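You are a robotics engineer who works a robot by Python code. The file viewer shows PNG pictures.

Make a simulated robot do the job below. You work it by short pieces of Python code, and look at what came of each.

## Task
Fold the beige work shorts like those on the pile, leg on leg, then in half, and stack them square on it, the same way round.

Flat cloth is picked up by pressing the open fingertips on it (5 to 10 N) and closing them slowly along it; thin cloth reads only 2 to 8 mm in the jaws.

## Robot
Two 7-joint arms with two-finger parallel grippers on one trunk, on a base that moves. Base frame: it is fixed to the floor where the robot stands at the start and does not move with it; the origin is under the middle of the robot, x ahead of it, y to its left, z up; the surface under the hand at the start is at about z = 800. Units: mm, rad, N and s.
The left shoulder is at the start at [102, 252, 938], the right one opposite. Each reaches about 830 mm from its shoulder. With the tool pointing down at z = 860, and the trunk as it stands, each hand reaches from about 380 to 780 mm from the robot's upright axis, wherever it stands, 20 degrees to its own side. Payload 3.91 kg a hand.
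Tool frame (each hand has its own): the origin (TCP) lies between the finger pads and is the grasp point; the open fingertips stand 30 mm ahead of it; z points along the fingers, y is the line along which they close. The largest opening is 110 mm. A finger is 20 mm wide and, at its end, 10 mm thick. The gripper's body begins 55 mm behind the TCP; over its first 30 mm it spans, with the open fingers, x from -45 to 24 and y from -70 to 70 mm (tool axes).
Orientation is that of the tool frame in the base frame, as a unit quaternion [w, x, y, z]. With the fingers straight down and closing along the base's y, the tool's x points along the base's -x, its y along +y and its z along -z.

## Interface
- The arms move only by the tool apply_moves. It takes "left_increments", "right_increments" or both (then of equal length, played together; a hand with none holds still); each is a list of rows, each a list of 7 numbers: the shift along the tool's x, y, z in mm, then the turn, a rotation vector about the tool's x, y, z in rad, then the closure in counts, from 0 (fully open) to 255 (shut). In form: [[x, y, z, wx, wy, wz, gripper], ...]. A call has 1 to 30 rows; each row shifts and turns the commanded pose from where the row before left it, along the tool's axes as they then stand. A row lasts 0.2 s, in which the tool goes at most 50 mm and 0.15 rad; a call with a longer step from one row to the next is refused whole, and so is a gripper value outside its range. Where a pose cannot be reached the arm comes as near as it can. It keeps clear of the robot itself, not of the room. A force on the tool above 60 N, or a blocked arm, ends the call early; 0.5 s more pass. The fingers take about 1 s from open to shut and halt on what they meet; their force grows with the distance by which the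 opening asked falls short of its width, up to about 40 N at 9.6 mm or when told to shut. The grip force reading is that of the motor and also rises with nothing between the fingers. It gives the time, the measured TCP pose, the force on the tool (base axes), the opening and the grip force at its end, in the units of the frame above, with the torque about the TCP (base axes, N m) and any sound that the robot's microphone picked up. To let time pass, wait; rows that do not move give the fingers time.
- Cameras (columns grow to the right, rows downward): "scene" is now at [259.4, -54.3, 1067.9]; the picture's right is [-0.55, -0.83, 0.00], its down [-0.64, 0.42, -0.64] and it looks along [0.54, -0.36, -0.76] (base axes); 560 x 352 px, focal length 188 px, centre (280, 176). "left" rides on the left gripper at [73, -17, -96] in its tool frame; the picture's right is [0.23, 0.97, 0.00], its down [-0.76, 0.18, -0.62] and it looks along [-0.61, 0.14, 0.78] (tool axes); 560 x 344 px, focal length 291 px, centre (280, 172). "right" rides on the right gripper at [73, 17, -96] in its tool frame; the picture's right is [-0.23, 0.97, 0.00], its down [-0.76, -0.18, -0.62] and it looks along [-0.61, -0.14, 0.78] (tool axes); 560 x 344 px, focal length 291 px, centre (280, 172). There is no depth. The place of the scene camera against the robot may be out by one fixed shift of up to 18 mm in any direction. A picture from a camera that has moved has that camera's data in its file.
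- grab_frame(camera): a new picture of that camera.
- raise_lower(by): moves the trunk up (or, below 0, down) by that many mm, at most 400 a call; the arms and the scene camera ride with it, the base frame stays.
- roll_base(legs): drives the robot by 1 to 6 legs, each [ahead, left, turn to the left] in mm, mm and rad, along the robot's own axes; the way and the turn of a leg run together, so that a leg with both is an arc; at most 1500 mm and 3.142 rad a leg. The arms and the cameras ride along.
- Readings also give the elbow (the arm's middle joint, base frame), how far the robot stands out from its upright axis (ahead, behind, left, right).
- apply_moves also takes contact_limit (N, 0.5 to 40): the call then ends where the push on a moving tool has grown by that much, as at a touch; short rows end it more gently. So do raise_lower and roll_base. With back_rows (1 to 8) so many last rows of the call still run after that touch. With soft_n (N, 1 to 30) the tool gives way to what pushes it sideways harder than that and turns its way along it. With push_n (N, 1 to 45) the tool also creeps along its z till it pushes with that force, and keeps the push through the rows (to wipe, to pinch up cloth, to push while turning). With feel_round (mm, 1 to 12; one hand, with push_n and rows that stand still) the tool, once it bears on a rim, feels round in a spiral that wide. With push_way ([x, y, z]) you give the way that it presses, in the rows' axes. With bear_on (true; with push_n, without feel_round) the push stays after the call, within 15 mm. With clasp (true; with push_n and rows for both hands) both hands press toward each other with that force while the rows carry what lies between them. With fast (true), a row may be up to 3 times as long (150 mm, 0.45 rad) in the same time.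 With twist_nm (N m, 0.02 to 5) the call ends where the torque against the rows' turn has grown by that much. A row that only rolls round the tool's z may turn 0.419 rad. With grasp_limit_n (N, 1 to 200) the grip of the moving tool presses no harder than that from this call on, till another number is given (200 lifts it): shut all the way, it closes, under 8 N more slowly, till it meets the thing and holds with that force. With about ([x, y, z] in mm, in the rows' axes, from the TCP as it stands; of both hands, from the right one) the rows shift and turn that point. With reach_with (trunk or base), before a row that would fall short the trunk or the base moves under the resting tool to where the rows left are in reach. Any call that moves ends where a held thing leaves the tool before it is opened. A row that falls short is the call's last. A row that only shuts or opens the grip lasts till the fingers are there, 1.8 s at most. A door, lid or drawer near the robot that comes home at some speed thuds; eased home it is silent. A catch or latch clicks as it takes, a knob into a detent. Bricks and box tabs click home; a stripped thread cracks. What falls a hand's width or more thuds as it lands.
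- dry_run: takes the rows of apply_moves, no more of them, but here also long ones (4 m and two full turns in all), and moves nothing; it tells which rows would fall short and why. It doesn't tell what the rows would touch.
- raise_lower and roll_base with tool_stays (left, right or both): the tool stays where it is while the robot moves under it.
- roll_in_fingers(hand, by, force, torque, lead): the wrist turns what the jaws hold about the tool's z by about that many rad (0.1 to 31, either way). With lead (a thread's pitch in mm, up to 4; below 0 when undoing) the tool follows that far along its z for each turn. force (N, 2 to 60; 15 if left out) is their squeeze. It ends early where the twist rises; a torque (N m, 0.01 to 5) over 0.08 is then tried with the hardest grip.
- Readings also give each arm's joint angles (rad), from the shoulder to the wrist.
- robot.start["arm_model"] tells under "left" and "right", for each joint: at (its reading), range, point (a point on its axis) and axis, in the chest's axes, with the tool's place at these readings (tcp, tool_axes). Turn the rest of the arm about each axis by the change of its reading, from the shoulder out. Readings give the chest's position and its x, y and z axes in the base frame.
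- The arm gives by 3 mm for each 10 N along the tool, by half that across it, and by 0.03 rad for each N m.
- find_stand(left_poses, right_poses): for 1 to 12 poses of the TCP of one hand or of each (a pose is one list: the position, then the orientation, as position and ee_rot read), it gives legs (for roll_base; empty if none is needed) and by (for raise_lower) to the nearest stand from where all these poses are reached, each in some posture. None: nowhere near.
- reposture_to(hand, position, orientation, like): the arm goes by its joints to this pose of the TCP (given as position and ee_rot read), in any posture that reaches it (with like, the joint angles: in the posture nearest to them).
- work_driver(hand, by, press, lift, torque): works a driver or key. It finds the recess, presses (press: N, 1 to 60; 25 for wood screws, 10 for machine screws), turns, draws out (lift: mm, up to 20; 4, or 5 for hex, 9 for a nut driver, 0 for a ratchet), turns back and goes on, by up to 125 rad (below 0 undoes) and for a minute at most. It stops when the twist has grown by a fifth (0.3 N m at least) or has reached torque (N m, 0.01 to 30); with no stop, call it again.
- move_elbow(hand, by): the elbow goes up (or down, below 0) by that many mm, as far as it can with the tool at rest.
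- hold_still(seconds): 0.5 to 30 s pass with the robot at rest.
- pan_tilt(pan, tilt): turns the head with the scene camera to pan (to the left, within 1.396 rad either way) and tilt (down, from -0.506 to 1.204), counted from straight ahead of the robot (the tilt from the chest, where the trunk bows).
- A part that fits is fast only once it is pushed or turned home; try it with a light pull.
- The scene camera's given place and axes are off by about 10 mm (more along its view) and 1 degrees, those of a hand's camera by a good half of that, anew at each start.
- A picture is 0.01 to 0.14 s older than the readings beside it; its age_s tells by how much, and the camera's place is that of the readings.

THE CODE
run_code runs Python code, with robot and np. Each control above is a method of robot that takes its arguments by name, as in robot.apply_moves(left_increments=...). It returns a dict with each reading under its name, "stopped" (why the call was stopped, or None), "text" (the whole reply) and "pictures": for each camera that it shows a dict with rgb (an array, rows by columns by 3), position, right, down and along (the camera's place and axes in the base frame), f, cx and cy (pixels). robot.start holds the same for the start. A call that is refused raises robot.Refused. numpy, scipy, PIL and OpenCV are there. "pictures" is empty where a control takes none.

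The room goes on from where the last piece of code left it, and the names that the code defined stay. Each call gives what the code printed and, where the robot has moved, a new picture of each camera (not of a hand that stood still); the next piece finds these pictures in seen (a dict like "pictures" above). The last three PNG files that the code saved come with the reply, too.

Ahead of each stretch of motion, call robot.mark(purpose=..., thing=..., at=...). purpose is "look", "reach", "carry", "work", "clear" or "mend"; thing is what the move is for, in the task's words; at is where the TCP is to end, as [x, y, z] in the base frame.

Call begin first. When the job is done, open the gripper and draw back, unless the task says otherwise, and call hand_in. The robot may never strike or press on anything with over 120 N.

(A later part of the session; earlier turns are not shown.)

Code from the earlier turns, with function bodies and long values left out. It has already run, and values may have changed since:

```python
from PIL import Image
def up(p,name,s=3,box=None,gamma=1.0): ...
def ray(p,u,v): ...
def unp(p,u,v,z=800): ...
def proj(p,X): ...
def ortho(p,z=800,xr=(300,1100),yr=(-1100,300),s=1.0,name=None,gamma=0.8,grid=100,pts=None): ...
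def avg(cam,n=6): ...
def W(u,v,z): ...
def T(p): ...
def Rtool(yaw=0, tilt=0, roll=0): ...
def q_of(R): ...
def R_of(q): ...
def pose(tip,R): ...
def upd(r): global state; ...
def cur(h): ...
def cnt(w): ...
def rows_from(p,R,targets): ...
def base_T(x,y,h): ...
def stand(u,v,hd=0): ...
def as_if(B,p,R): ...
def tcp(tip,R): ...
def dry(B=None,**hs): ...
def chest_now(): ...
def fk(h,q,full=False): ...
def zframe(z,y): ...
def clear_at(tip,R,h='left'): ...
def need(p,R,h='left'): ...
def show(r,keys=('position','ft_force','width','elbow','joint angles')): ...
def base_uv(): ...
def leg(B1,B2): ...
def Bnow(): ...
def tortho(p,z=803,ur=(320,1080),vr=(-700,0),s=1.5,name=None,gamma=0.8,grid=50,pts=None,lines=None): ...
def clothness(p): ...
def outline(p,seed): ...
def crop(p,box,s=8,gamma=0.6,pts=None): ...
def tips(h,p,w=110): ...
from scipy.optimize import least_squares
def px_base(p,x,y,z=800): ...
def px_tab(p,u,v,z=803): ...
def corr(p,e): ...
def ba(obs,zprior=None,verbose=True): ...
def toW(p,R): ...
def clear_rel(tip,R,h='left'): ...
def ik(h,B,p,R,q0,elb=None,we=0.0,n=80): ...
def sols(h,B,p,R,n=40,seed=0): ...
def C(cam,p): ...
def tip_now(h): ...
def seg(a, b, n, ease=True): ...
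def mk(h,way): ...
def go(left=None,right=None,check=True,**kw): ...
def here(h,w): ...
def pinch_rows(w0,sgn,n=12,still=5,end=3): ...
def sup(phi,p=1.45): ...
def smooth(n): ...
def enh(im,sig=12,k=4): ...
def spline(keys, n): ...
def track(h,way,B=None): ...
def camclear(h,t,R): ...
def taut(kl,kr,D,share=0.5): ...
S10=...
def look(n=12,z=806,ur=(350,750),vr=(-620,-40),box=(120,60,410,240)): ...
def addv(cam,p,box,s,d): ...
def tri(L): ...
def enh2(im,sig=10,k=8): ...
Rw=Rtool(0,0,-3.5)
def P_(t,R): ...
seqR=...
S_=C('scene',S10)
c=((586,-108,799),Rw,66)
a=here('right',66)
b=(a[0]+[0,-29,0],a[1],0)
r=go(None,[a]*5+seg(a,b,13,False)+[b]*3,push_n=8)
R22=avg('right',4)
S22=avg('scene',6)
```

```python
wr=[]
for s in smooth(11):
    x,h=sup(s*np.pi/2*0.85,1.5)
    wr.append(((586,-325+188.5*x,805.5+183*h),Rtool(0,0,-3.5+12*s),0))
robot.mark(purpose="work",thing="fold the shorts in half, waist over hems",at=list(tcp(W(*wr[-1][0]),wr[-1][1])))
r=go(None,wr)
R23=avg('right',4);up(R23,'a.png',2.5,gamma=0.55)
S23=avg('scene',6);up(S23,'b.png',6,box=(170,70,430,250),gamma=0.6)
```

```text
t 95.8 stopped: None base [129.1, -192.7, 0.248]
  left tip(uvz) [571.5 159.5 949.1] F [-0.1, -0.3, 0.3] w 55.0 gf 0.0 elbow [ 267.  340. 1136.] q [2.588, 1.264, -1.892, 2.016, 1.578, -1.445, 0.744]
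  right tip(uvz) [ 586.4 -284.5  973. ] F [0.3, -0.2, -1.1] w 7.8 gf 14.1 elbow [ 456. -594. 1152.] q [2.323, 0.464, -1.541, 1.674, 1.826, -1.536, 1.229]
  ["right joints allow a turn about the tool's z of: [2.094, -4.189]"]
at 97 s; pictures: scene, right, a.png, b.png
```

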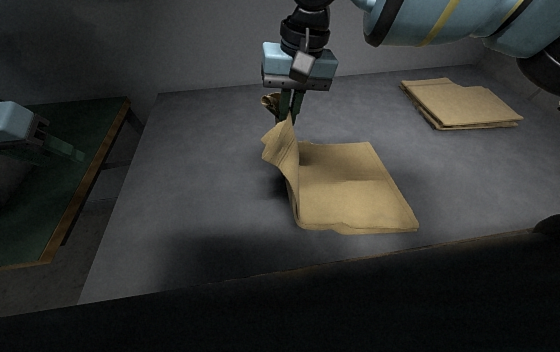

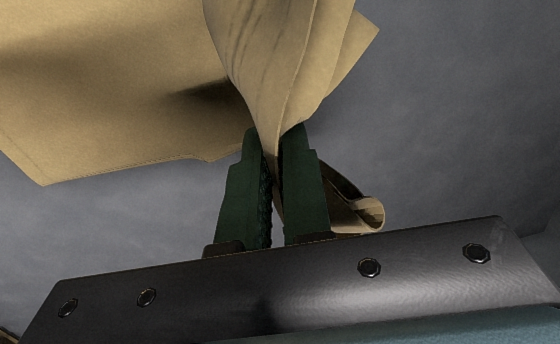

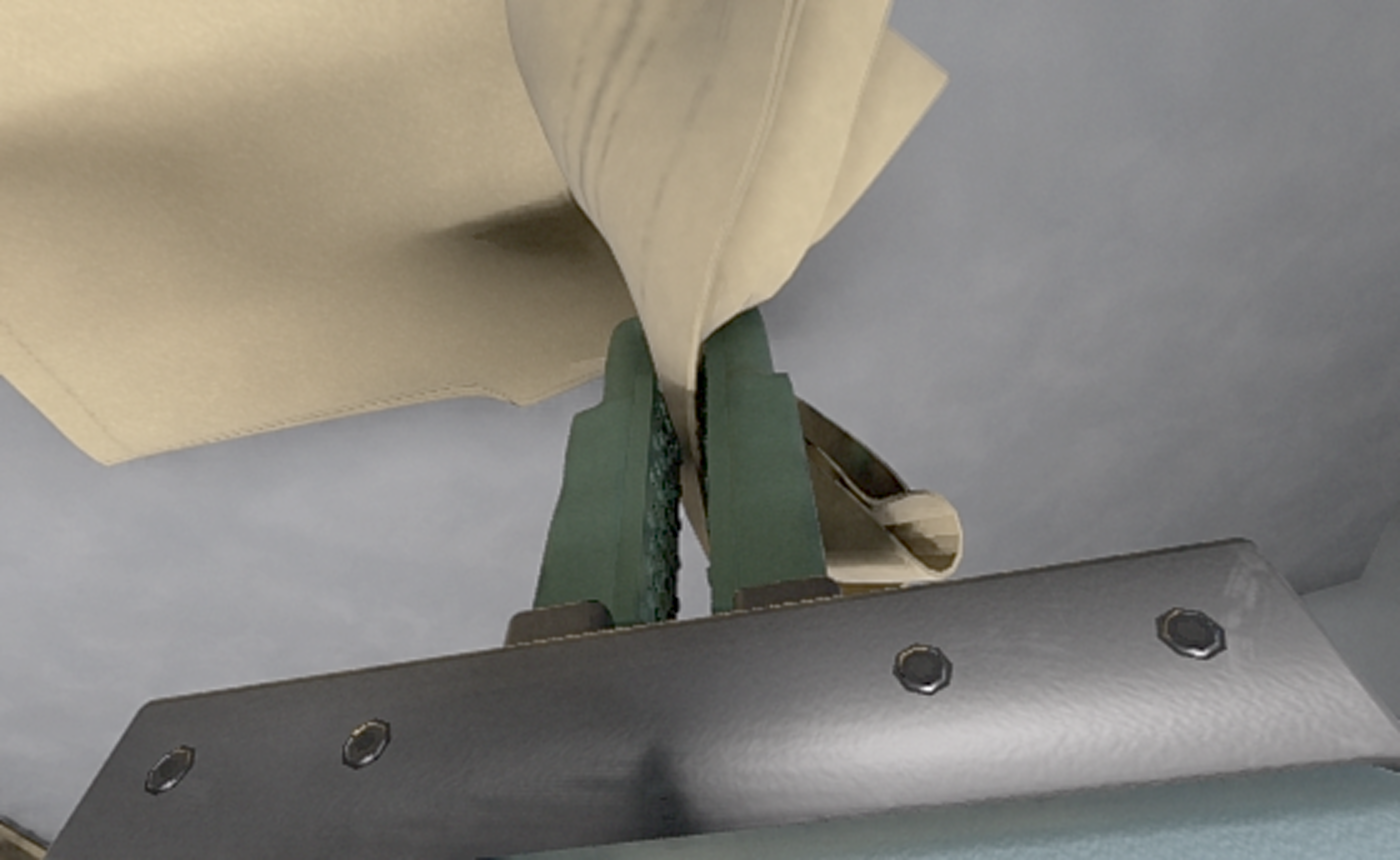

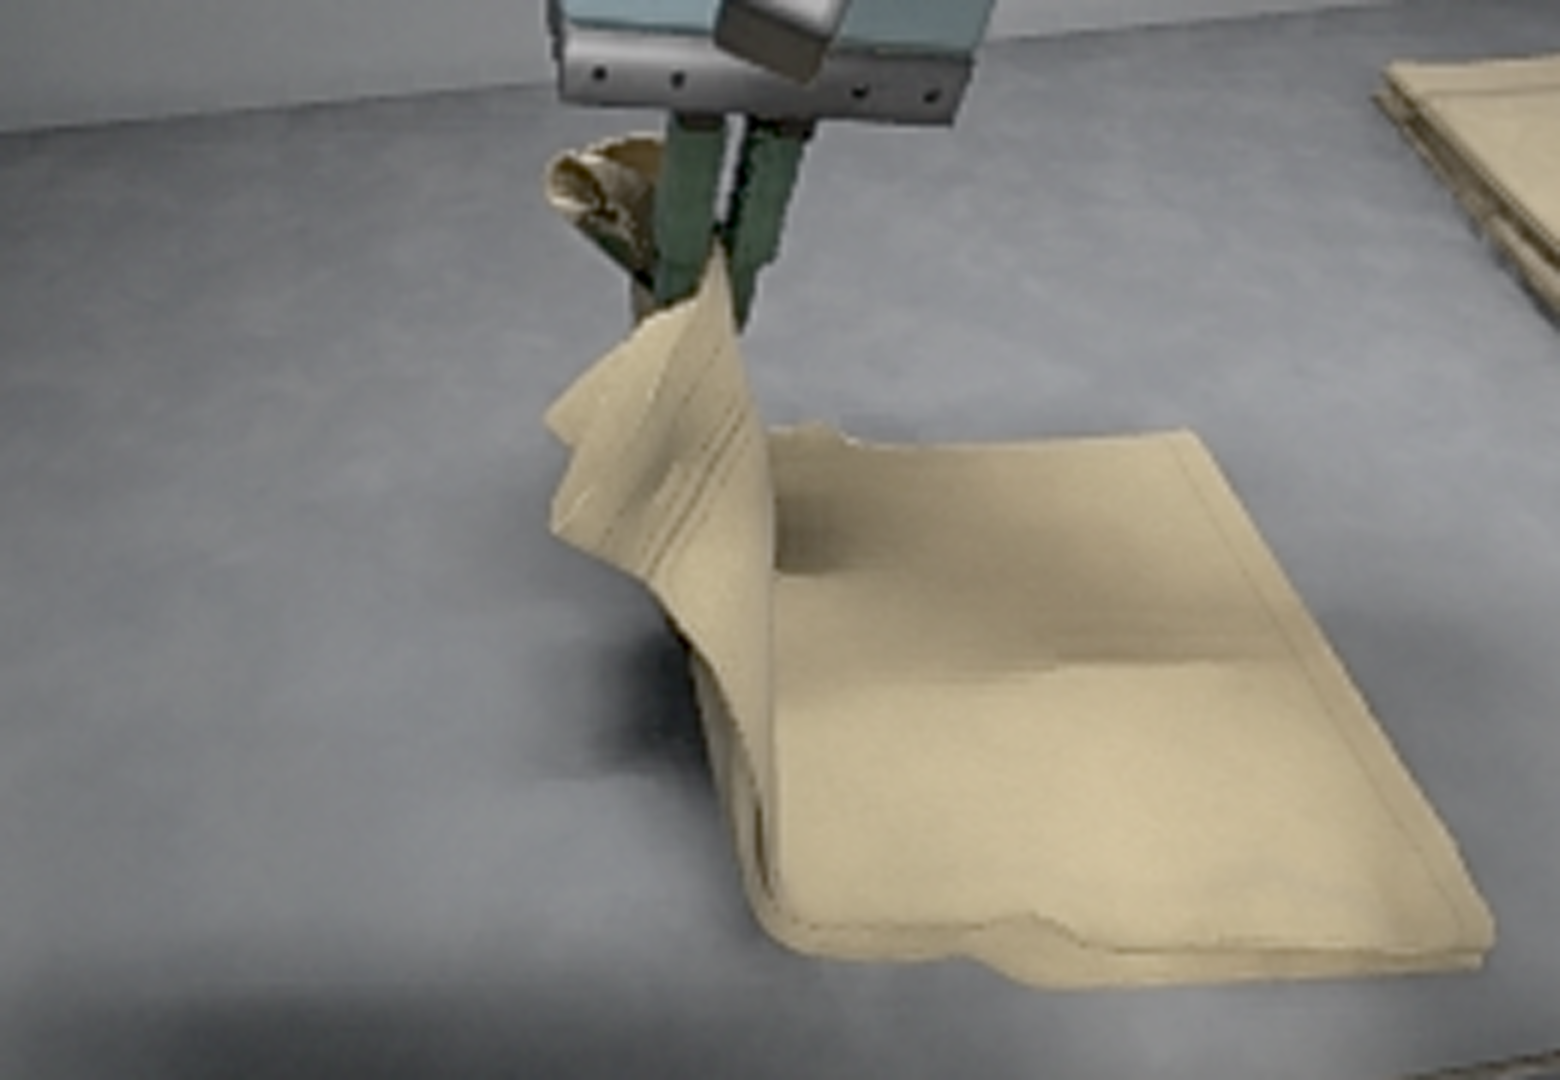

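```python
ks=spline([(586.4,-284.5,973,8.5),(586,-330,986,30),(586,-385,962,60),(586,-440,915,74),(586,-488,858,62)],16)
wr=[(k[:3],Rtool(0,0,k[3]),0) for k in ks]
print(np.abs(np.diff(ks[:,3])).max(),track('right',wr)[-1])
robot.mark(purpose="work",thing="fold the shorts in half, waist over hems",at=list(tcp(W(*wr[-1][0]),wr[-1][1])))
if np.abs(np.diff(ks[:,3])).max()<8.4:
  r=go(None,wr)
  if r:
    S24=look(z=812,ur=(350,750),vr=(-700,-200),box=(220,90,490,250))
```

```text
10.488293974858564 (np.True_, array([ 292., -763., 1008.]), array([ 586., -682.,  961.]), 917)
at 97 s; pictures: none, as the robot has not moved
```

```python
ks=spline([(586.4,-284.5,973,8.5),(586,-330,986,28),(586,-385,962,55),(586,-440,915,72),(586,-488,858,62)],19)
wr=[(k[:3],Rtool(0,0,k[3]),0) for k in ks]
print(np.abs(np.diff(ks[:,3])).max())
r=go(None,wr)
if r:
    S24=look(z=812,ur=(350,750),vr=(-700,-200),box=(220,90,490,250))
```

```text
7.763419875729639
t 101.0 stopped: None base [129.1, -192.7, 0.248]
  left tip(uvz) [571.6 159.5 948.7] F [-0.2, -0.4, 0.4] w 55.0 gf 0.0 elbow [ 267.  341. 1135.] q [2.59, 1.264, -1.89, 2.014, 1.58, -1.449, 0.744]
  right tip(uvz) [ 586.7 -487.5  857.5] F [0.4, 0.0, -0.1] w 7.5 gf 13.0 elbow [ 294. -765. 1008.] q [1.546, 1.154, -1.183, 1.552, 2.456, -1.182, 0.052]
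  ["right joints allow a turn about the tool's z of: [3.142, -3.316]"]
at 101 s; pictures: scene, right, a.png, b.png
```

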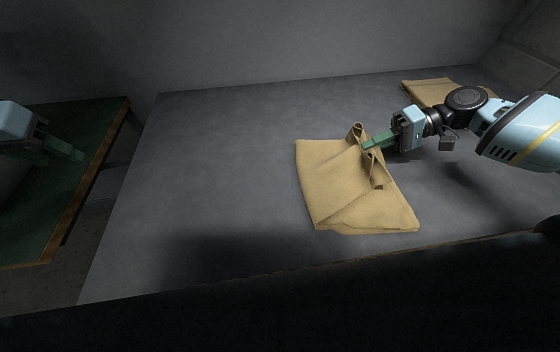

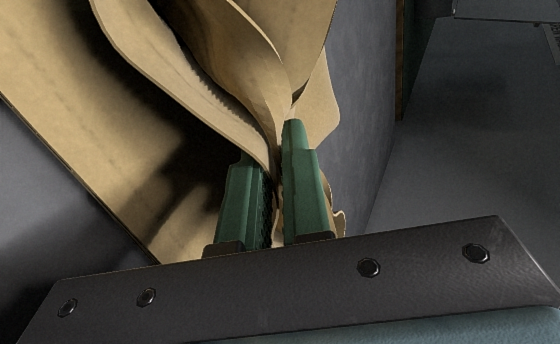

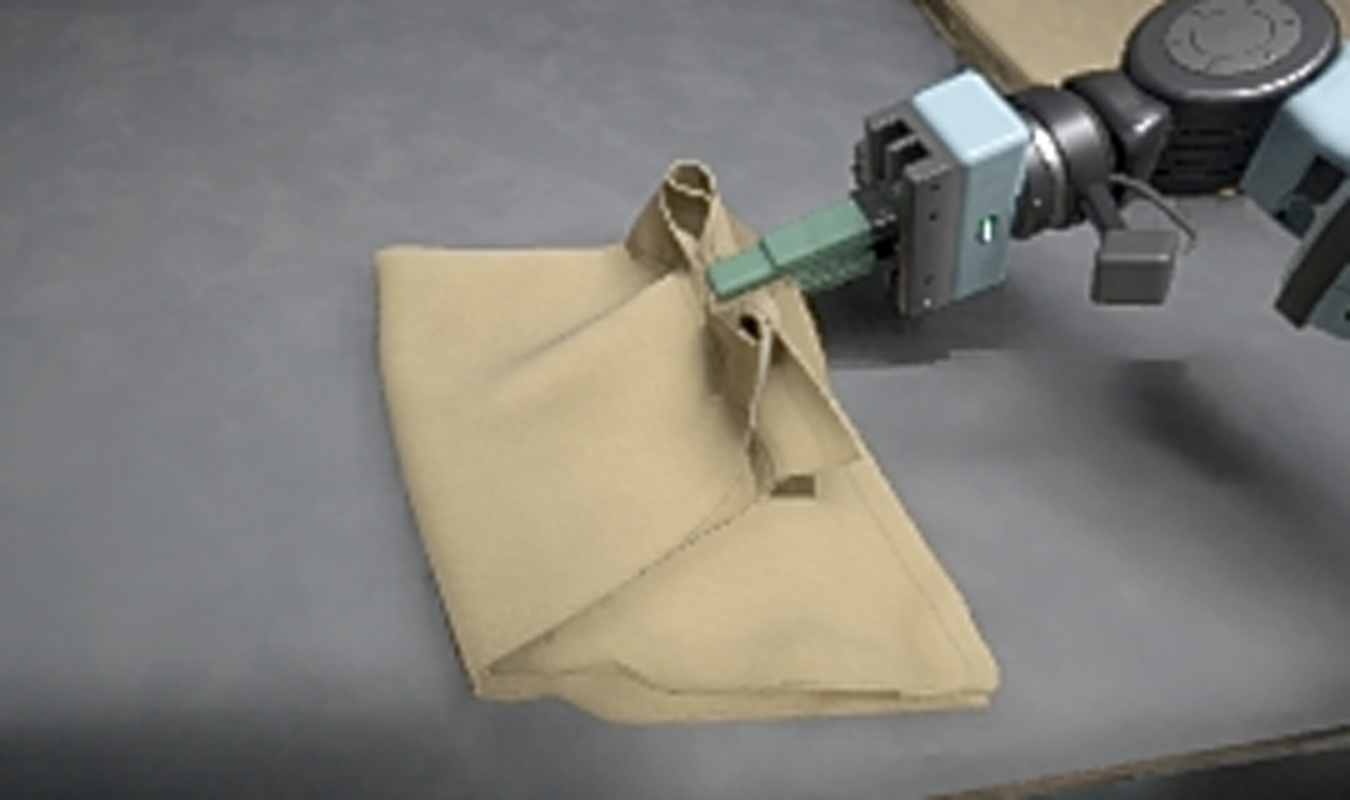

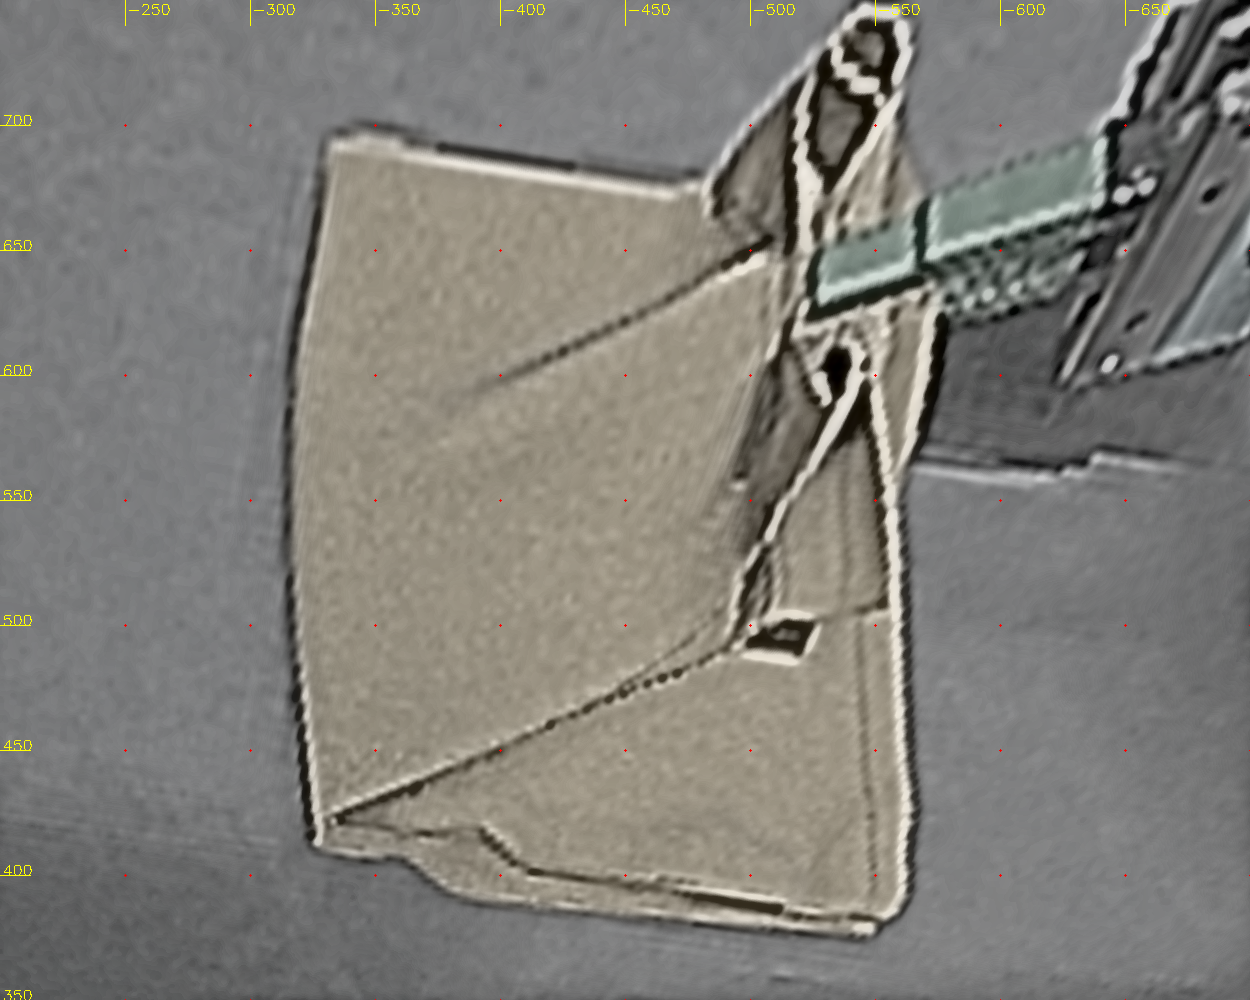

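```python
a=here('right',0);Re=Rtool(0,0,56)
b=((586,-519,836),Re,0)
robot.mark(purpose="work",thing="fold the shorts in half, waist over hems",at=list(tcp(W(*b[0]),Re)))
r=go(None,seg(a,b,5))
S25=look(z=812,ur=(350,750),vr=(-700,-200),box=(220,90,490,250))
```

```text
t 102.5 stopped: None base [129.1, -192.7, 0.248]
  left tip(uvz) [571.6 159.4 948.7] F [0.1, -0.2, 0.0] w 55.0 gf 0.0 elbow [ 267.  341. 1135.] q [2.59, 1.264, -1.89, 2.014, 1.58, -1.449, 0.744]
  right tip(uvz) [ 585.8 -519.5  835.7] F [0.3, 0.4, 0.1] w 7.5 gf 13.4 elbow [ 290. -768. 1012.] q [1.553, 1.173, -1.196, 1.51, 2.367, -1.227, 0.045]
  ["right joints allow a turn about the tool's z of: [3.142, -3.142]"]
at 103 s; pictures: scene, right, a.png, b.png
```

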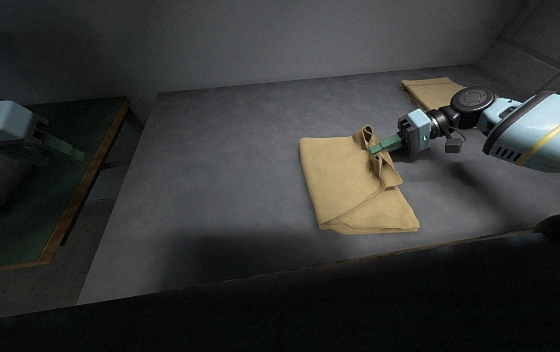

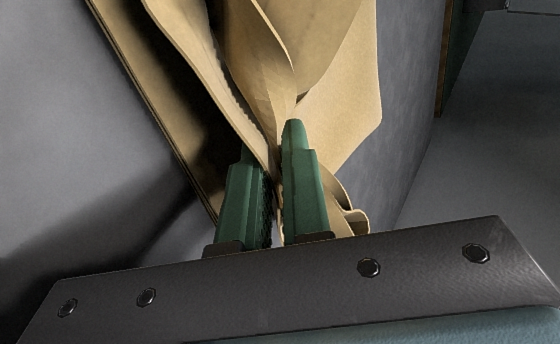

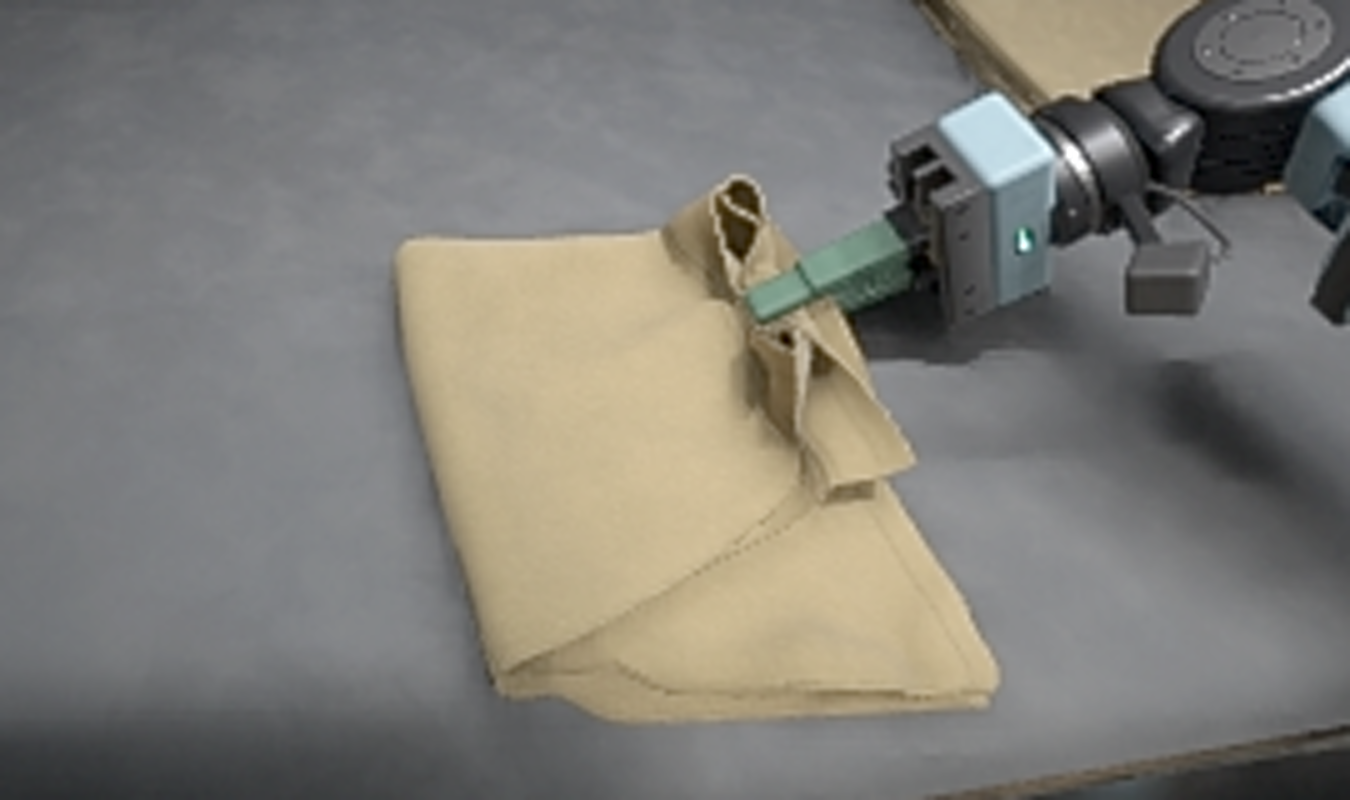

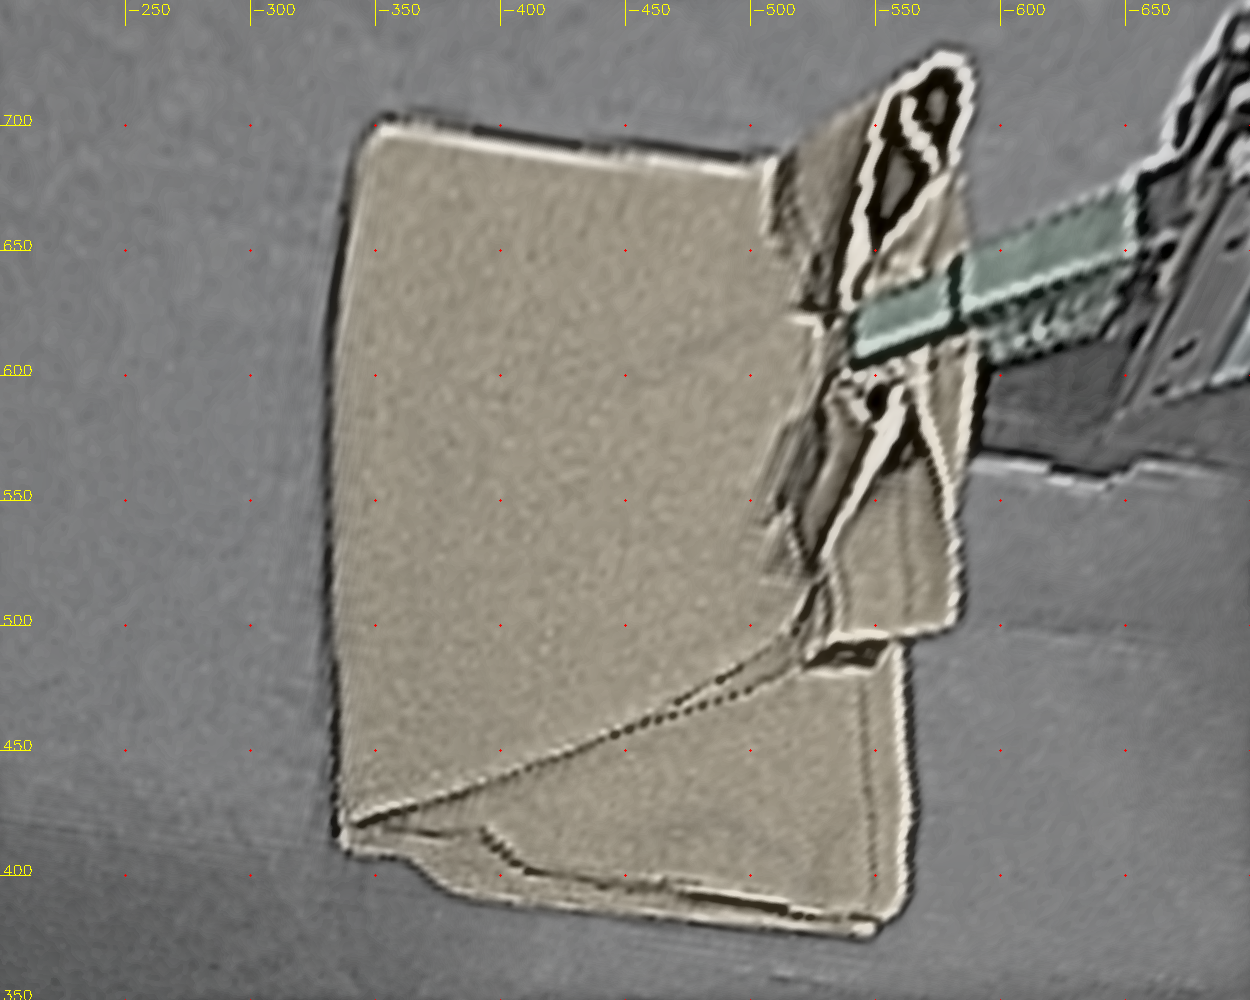

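```python
a=here('right',0)
b=(a[0]+[0,4,7],a[1],30)
c=(b[0]+[0,-85,-4],a[1],34)
d_=((560,-625,900),Rtool(0,0,35),40)
robot.mark(purpose="clear",thing="waistband of the folded shorts",at=list(tcp(W(*d_[0]),d_[1])))
r=go(None,seg(a,b,2,False)+[b]+seg(b,c,6)+seg(c,d_,4))
S26=look(z=812,ur=(350,750),vr=(-700,-200),box=(220,90,490,250))
```

```text
t 106.2 stopped: None base [129.1, -192.7, 0.248]
  left tip(uvz) [571.7 159.4 948.7] F [-0.1, -0.7, 0.2] w 55.0 gf 0.0 elbow [ 267.  340. 1136.] q [2.588, 1.264, -1.892, 2.016, 1.578, -1.445, 0.744]
  right tip(uvz) [ 559.5 -624.7  900.3] F [0.7, 0.0, 0.3] w 40.5 gf 0.0 elbow [ 252. -790. 1061.] q [1.752, 1.34, -1.15, 1.585, 2.08, -1.499, 0.236]
  ["right joints allow a turn about the tool's z of: [2.793, -3.142]"]
at 106 s; pictures: scene, right, a.png, b.png
```

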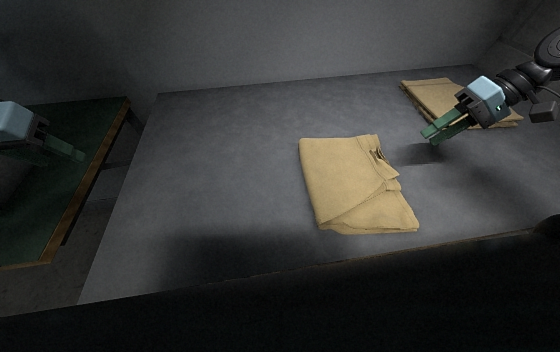

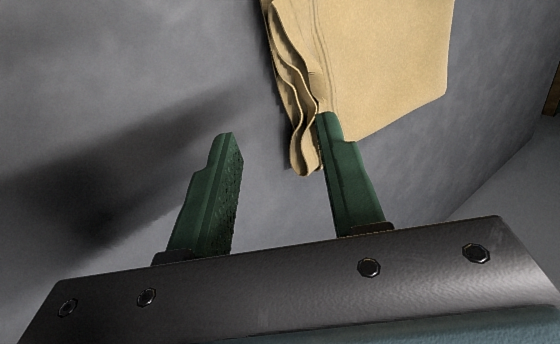

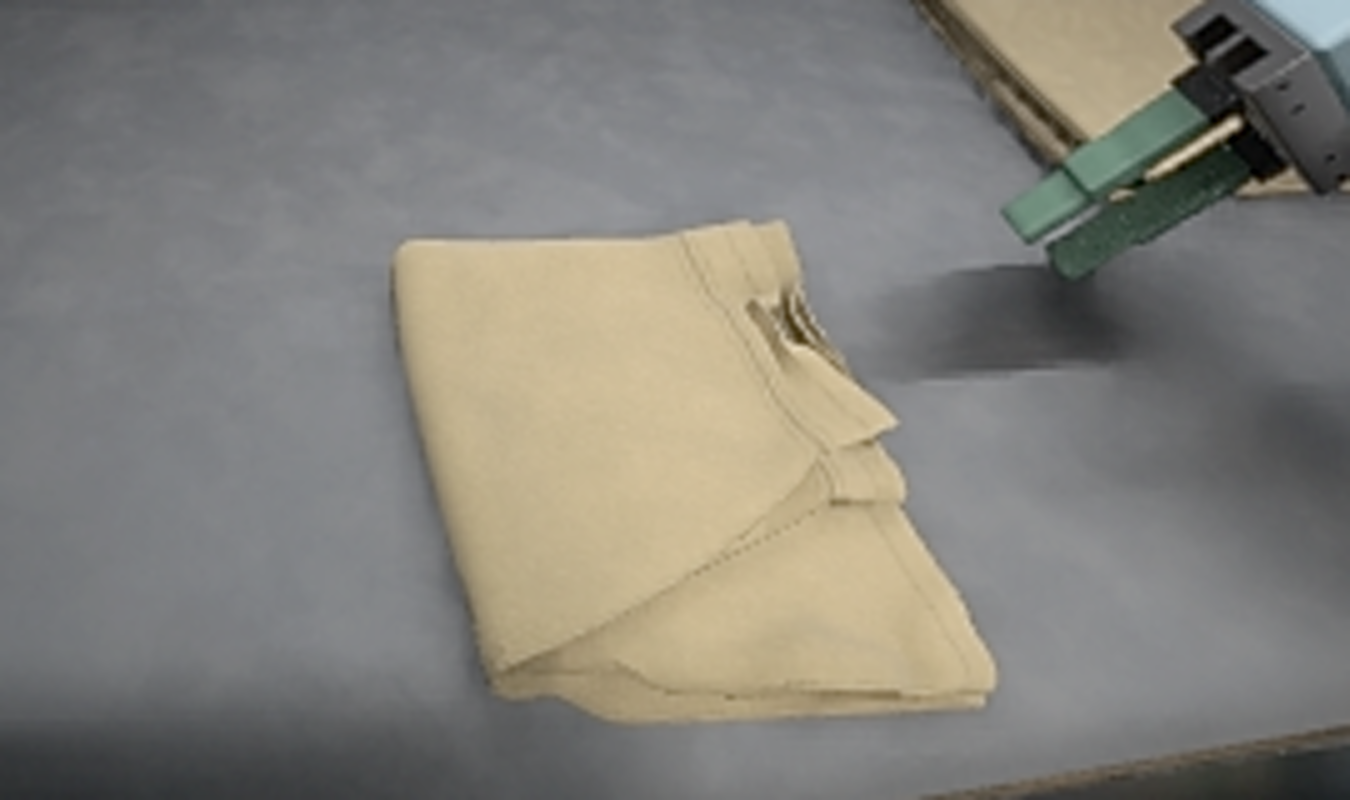

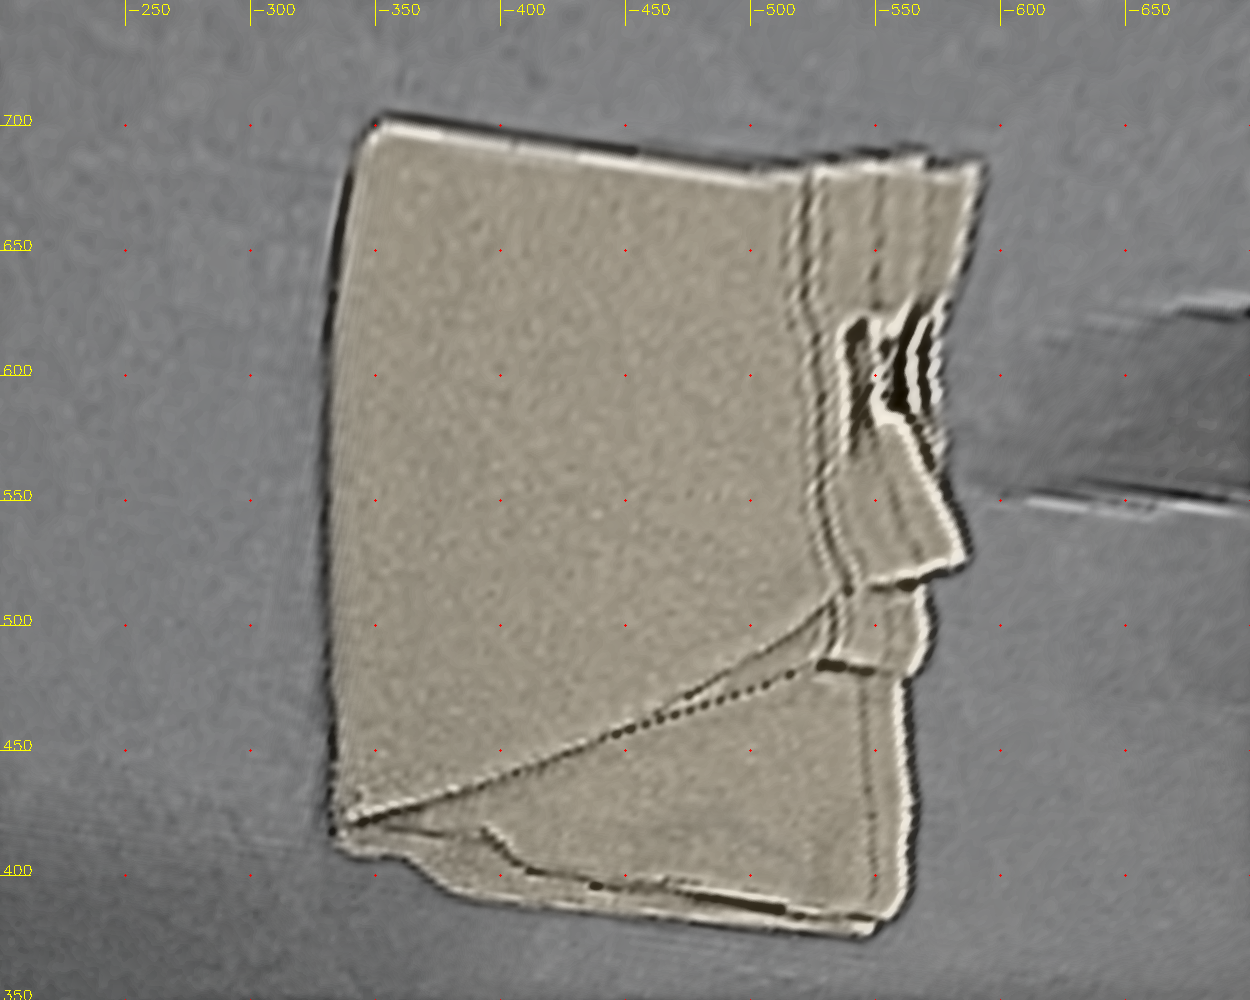

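```python
R26=avg('right',6)
Image.fromarray(np.rot90(crop(R26,(220,0,470,200),5,0.8),1).copy()).save('a.png')
Rc=C('right',R26);Sc=C('scene',S26)
print(T(Rc['position']))
def tri2(L):
    x0=unp(L[0][0],*L[0][1],825)
    s=least_squares(lambda X:np.concatenate([proj(p,X)-uv for p,uv in L]),x0);return T(s.x).round(),np.sqrt(np.mean(s.fun**2)).round(2)
Image.fromarray(crop(S26,(345,120,415,200),12,0.8)).save('b.png')
```

```text
[ 481.267 -683.273 1015.729]
at 106 s; pictures: a.png, b.png
```

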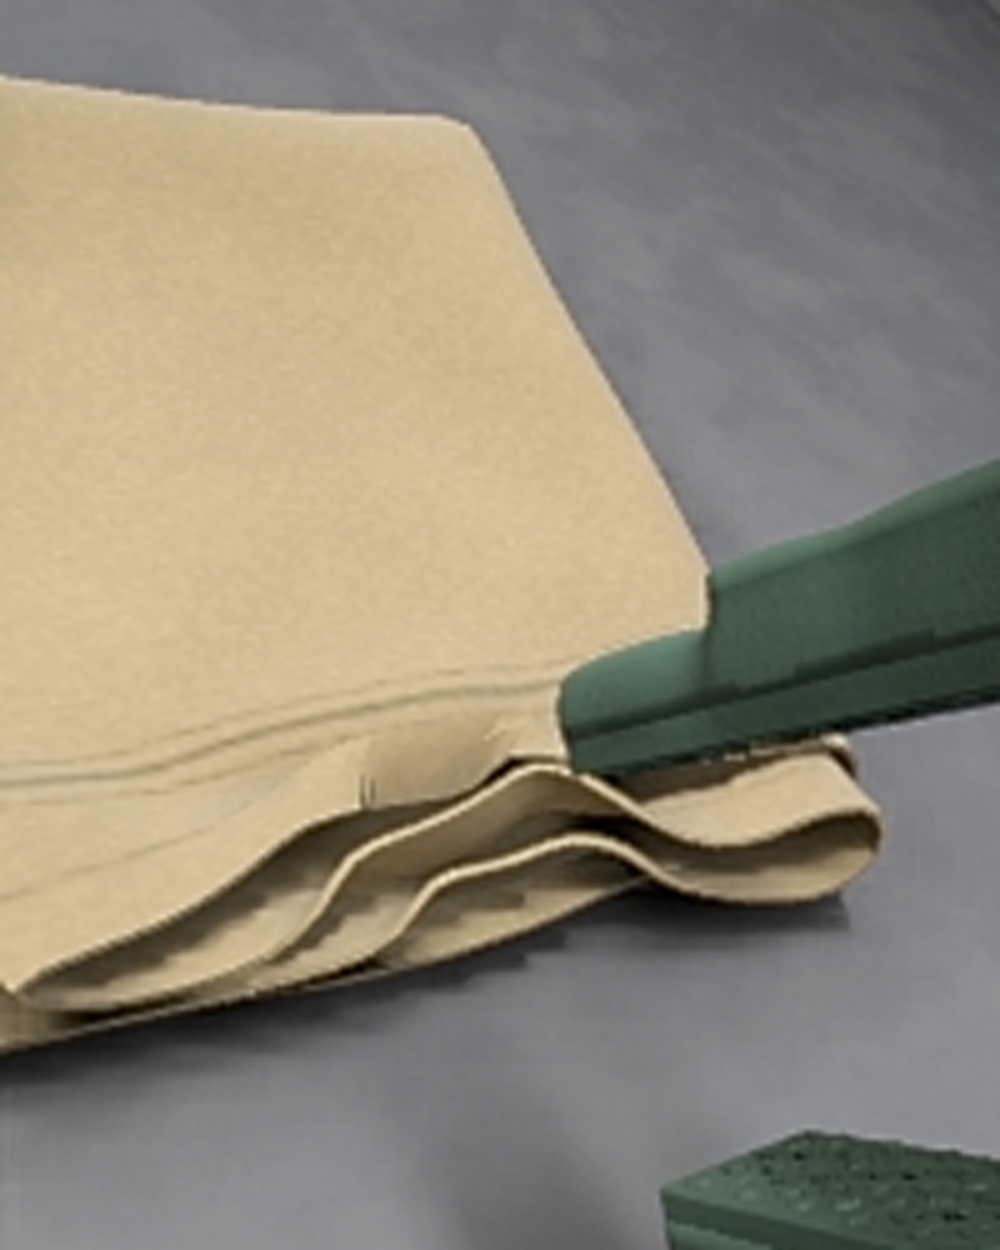

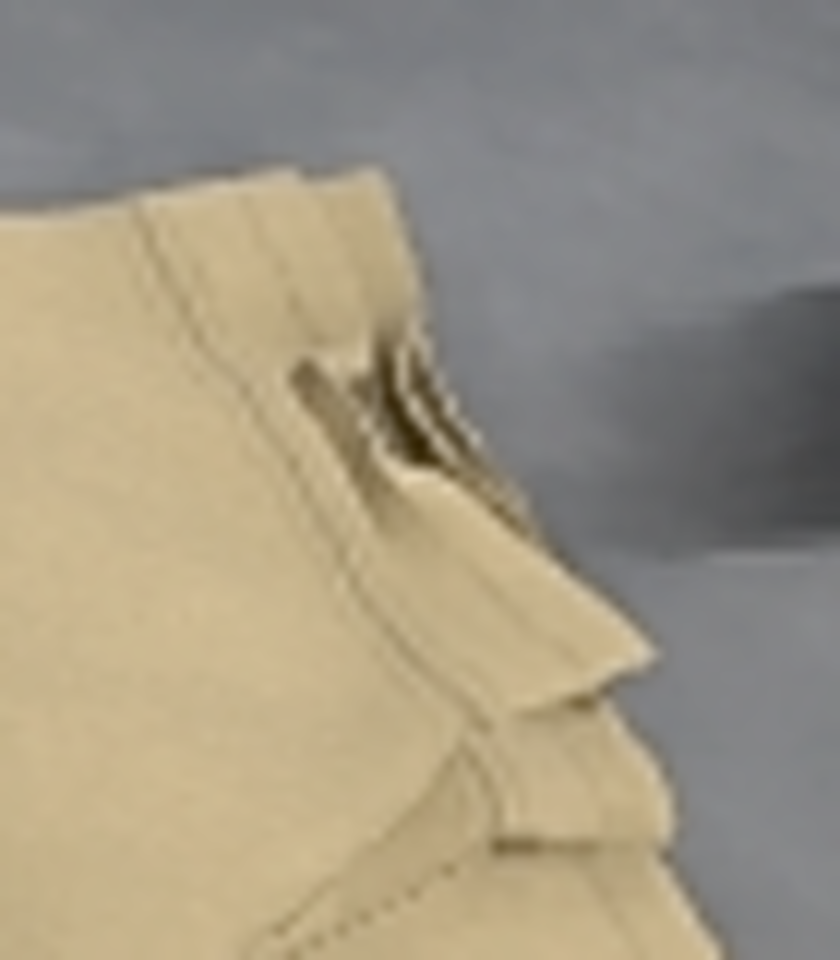

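```python
a=here('right',40);Rp=Rtool(0,0,0)
ks=spline([(559.5,-624.7,900.3,35),(578,-560,890,20),(588,-508,852,3),(589,-512,826,0),(589,-535,820,0),(589,-552,819,0)],14)
ws=np.linspace(34,0,5).tolist()+[0]*9
wr=[(k[:3],Rtool(0,0,k[3]),w) for k,w in zip(ks,ws)]
robot.mark(purpose="work",thing="smooth the kink in the waistband",at=list(tcp(W(589,-554,811),Rp)))
r=go(None,wr)
a=here('right',0)
r=go(None,seg(a,((589,-555,803),Rp,0),6,False),contact_limit=7)
R27=avg('right',3);up(R27,'c.png',3,box=(100,0,460,260),gamma=0.6)
```

```text
t 109.4 stopped: None base [129.1, -192.7, 0.248]
  left tip(uvz) [571.4 159.6 948.8] F [0.0, -0.3, 0.6] w 55.0 gf 0.0 elbow [ 267.  340. 1136.] q [2.59, 1.264, -1.89, 2.016, 1.578, -1.447, 0.744]
  right tip(uvz) [ 589.  -551.7  819.4] F [-0.1, 0.8, 0.6] w 0.0 gf 30.0 elbow [ 345. -741. 1046.] q [1.883, 1.03, -1.412, 1.794, 1.452, -1.56, 0.754]
  ["right joints allow a turn about the tool's z of: [2.269, -3.665]"]
t 111.1 stopped: stopped in row 6 (right hand): the force on the tool changed by as much as was asked; the commanded pose now lies on the row's line, as far along as the tool got base [129.1, -192.7, 0.248]
  left tip(uvz) [571.4 159.7 948.7] F [-0.1, -0.3, 0.5] w 55.0 gf 0.0 elbow [ 267.  340. 1136.] q [2.588, 1.264, -1.89, 2.014, 1.578, -1.447, 0.744]
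  right tip(uvz) [ 589.5 -552.6  812.8] F [0.0, 1.0, 3.6] w 0.0 gf 30.2 elbow [ 345. -742. 1042.] q [1.868, 1.028, -1.412, 1.789, 1.438, -1.55, 0.749]
  ["right joints allow a turn about the tool's z of: [2.269, -3.665]", "stopped in row 6 (right hand): the force on the tool changed by as much as was asked; the commanded pose now lies on the row's line, as far along as the tool got"]
at 111 s; pictures: scene, right, c.png
```

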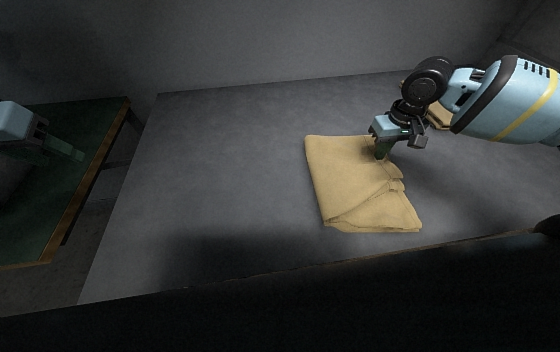

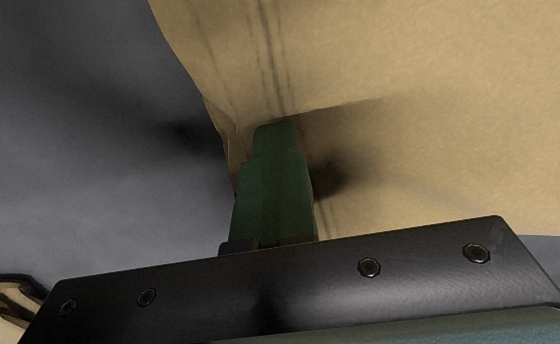

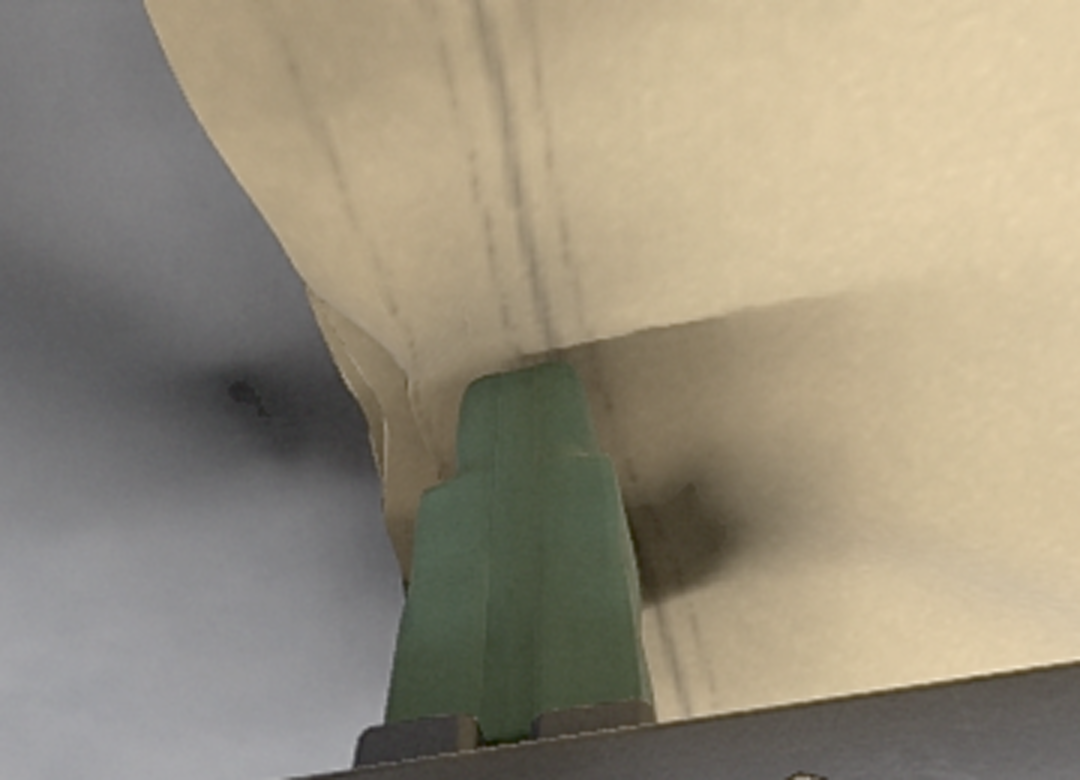

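```python
S27=look(z=812,ur=(350,750),vr=(-700,-200),box=(220,90,490,250))
tortho(C('right',R27),z=815,ur=(520,700),vr=(-660,-440),s=5,grid=20,name='c.png');
```

```text
at 111 s; pictures: a.png, b.png, c.png
```

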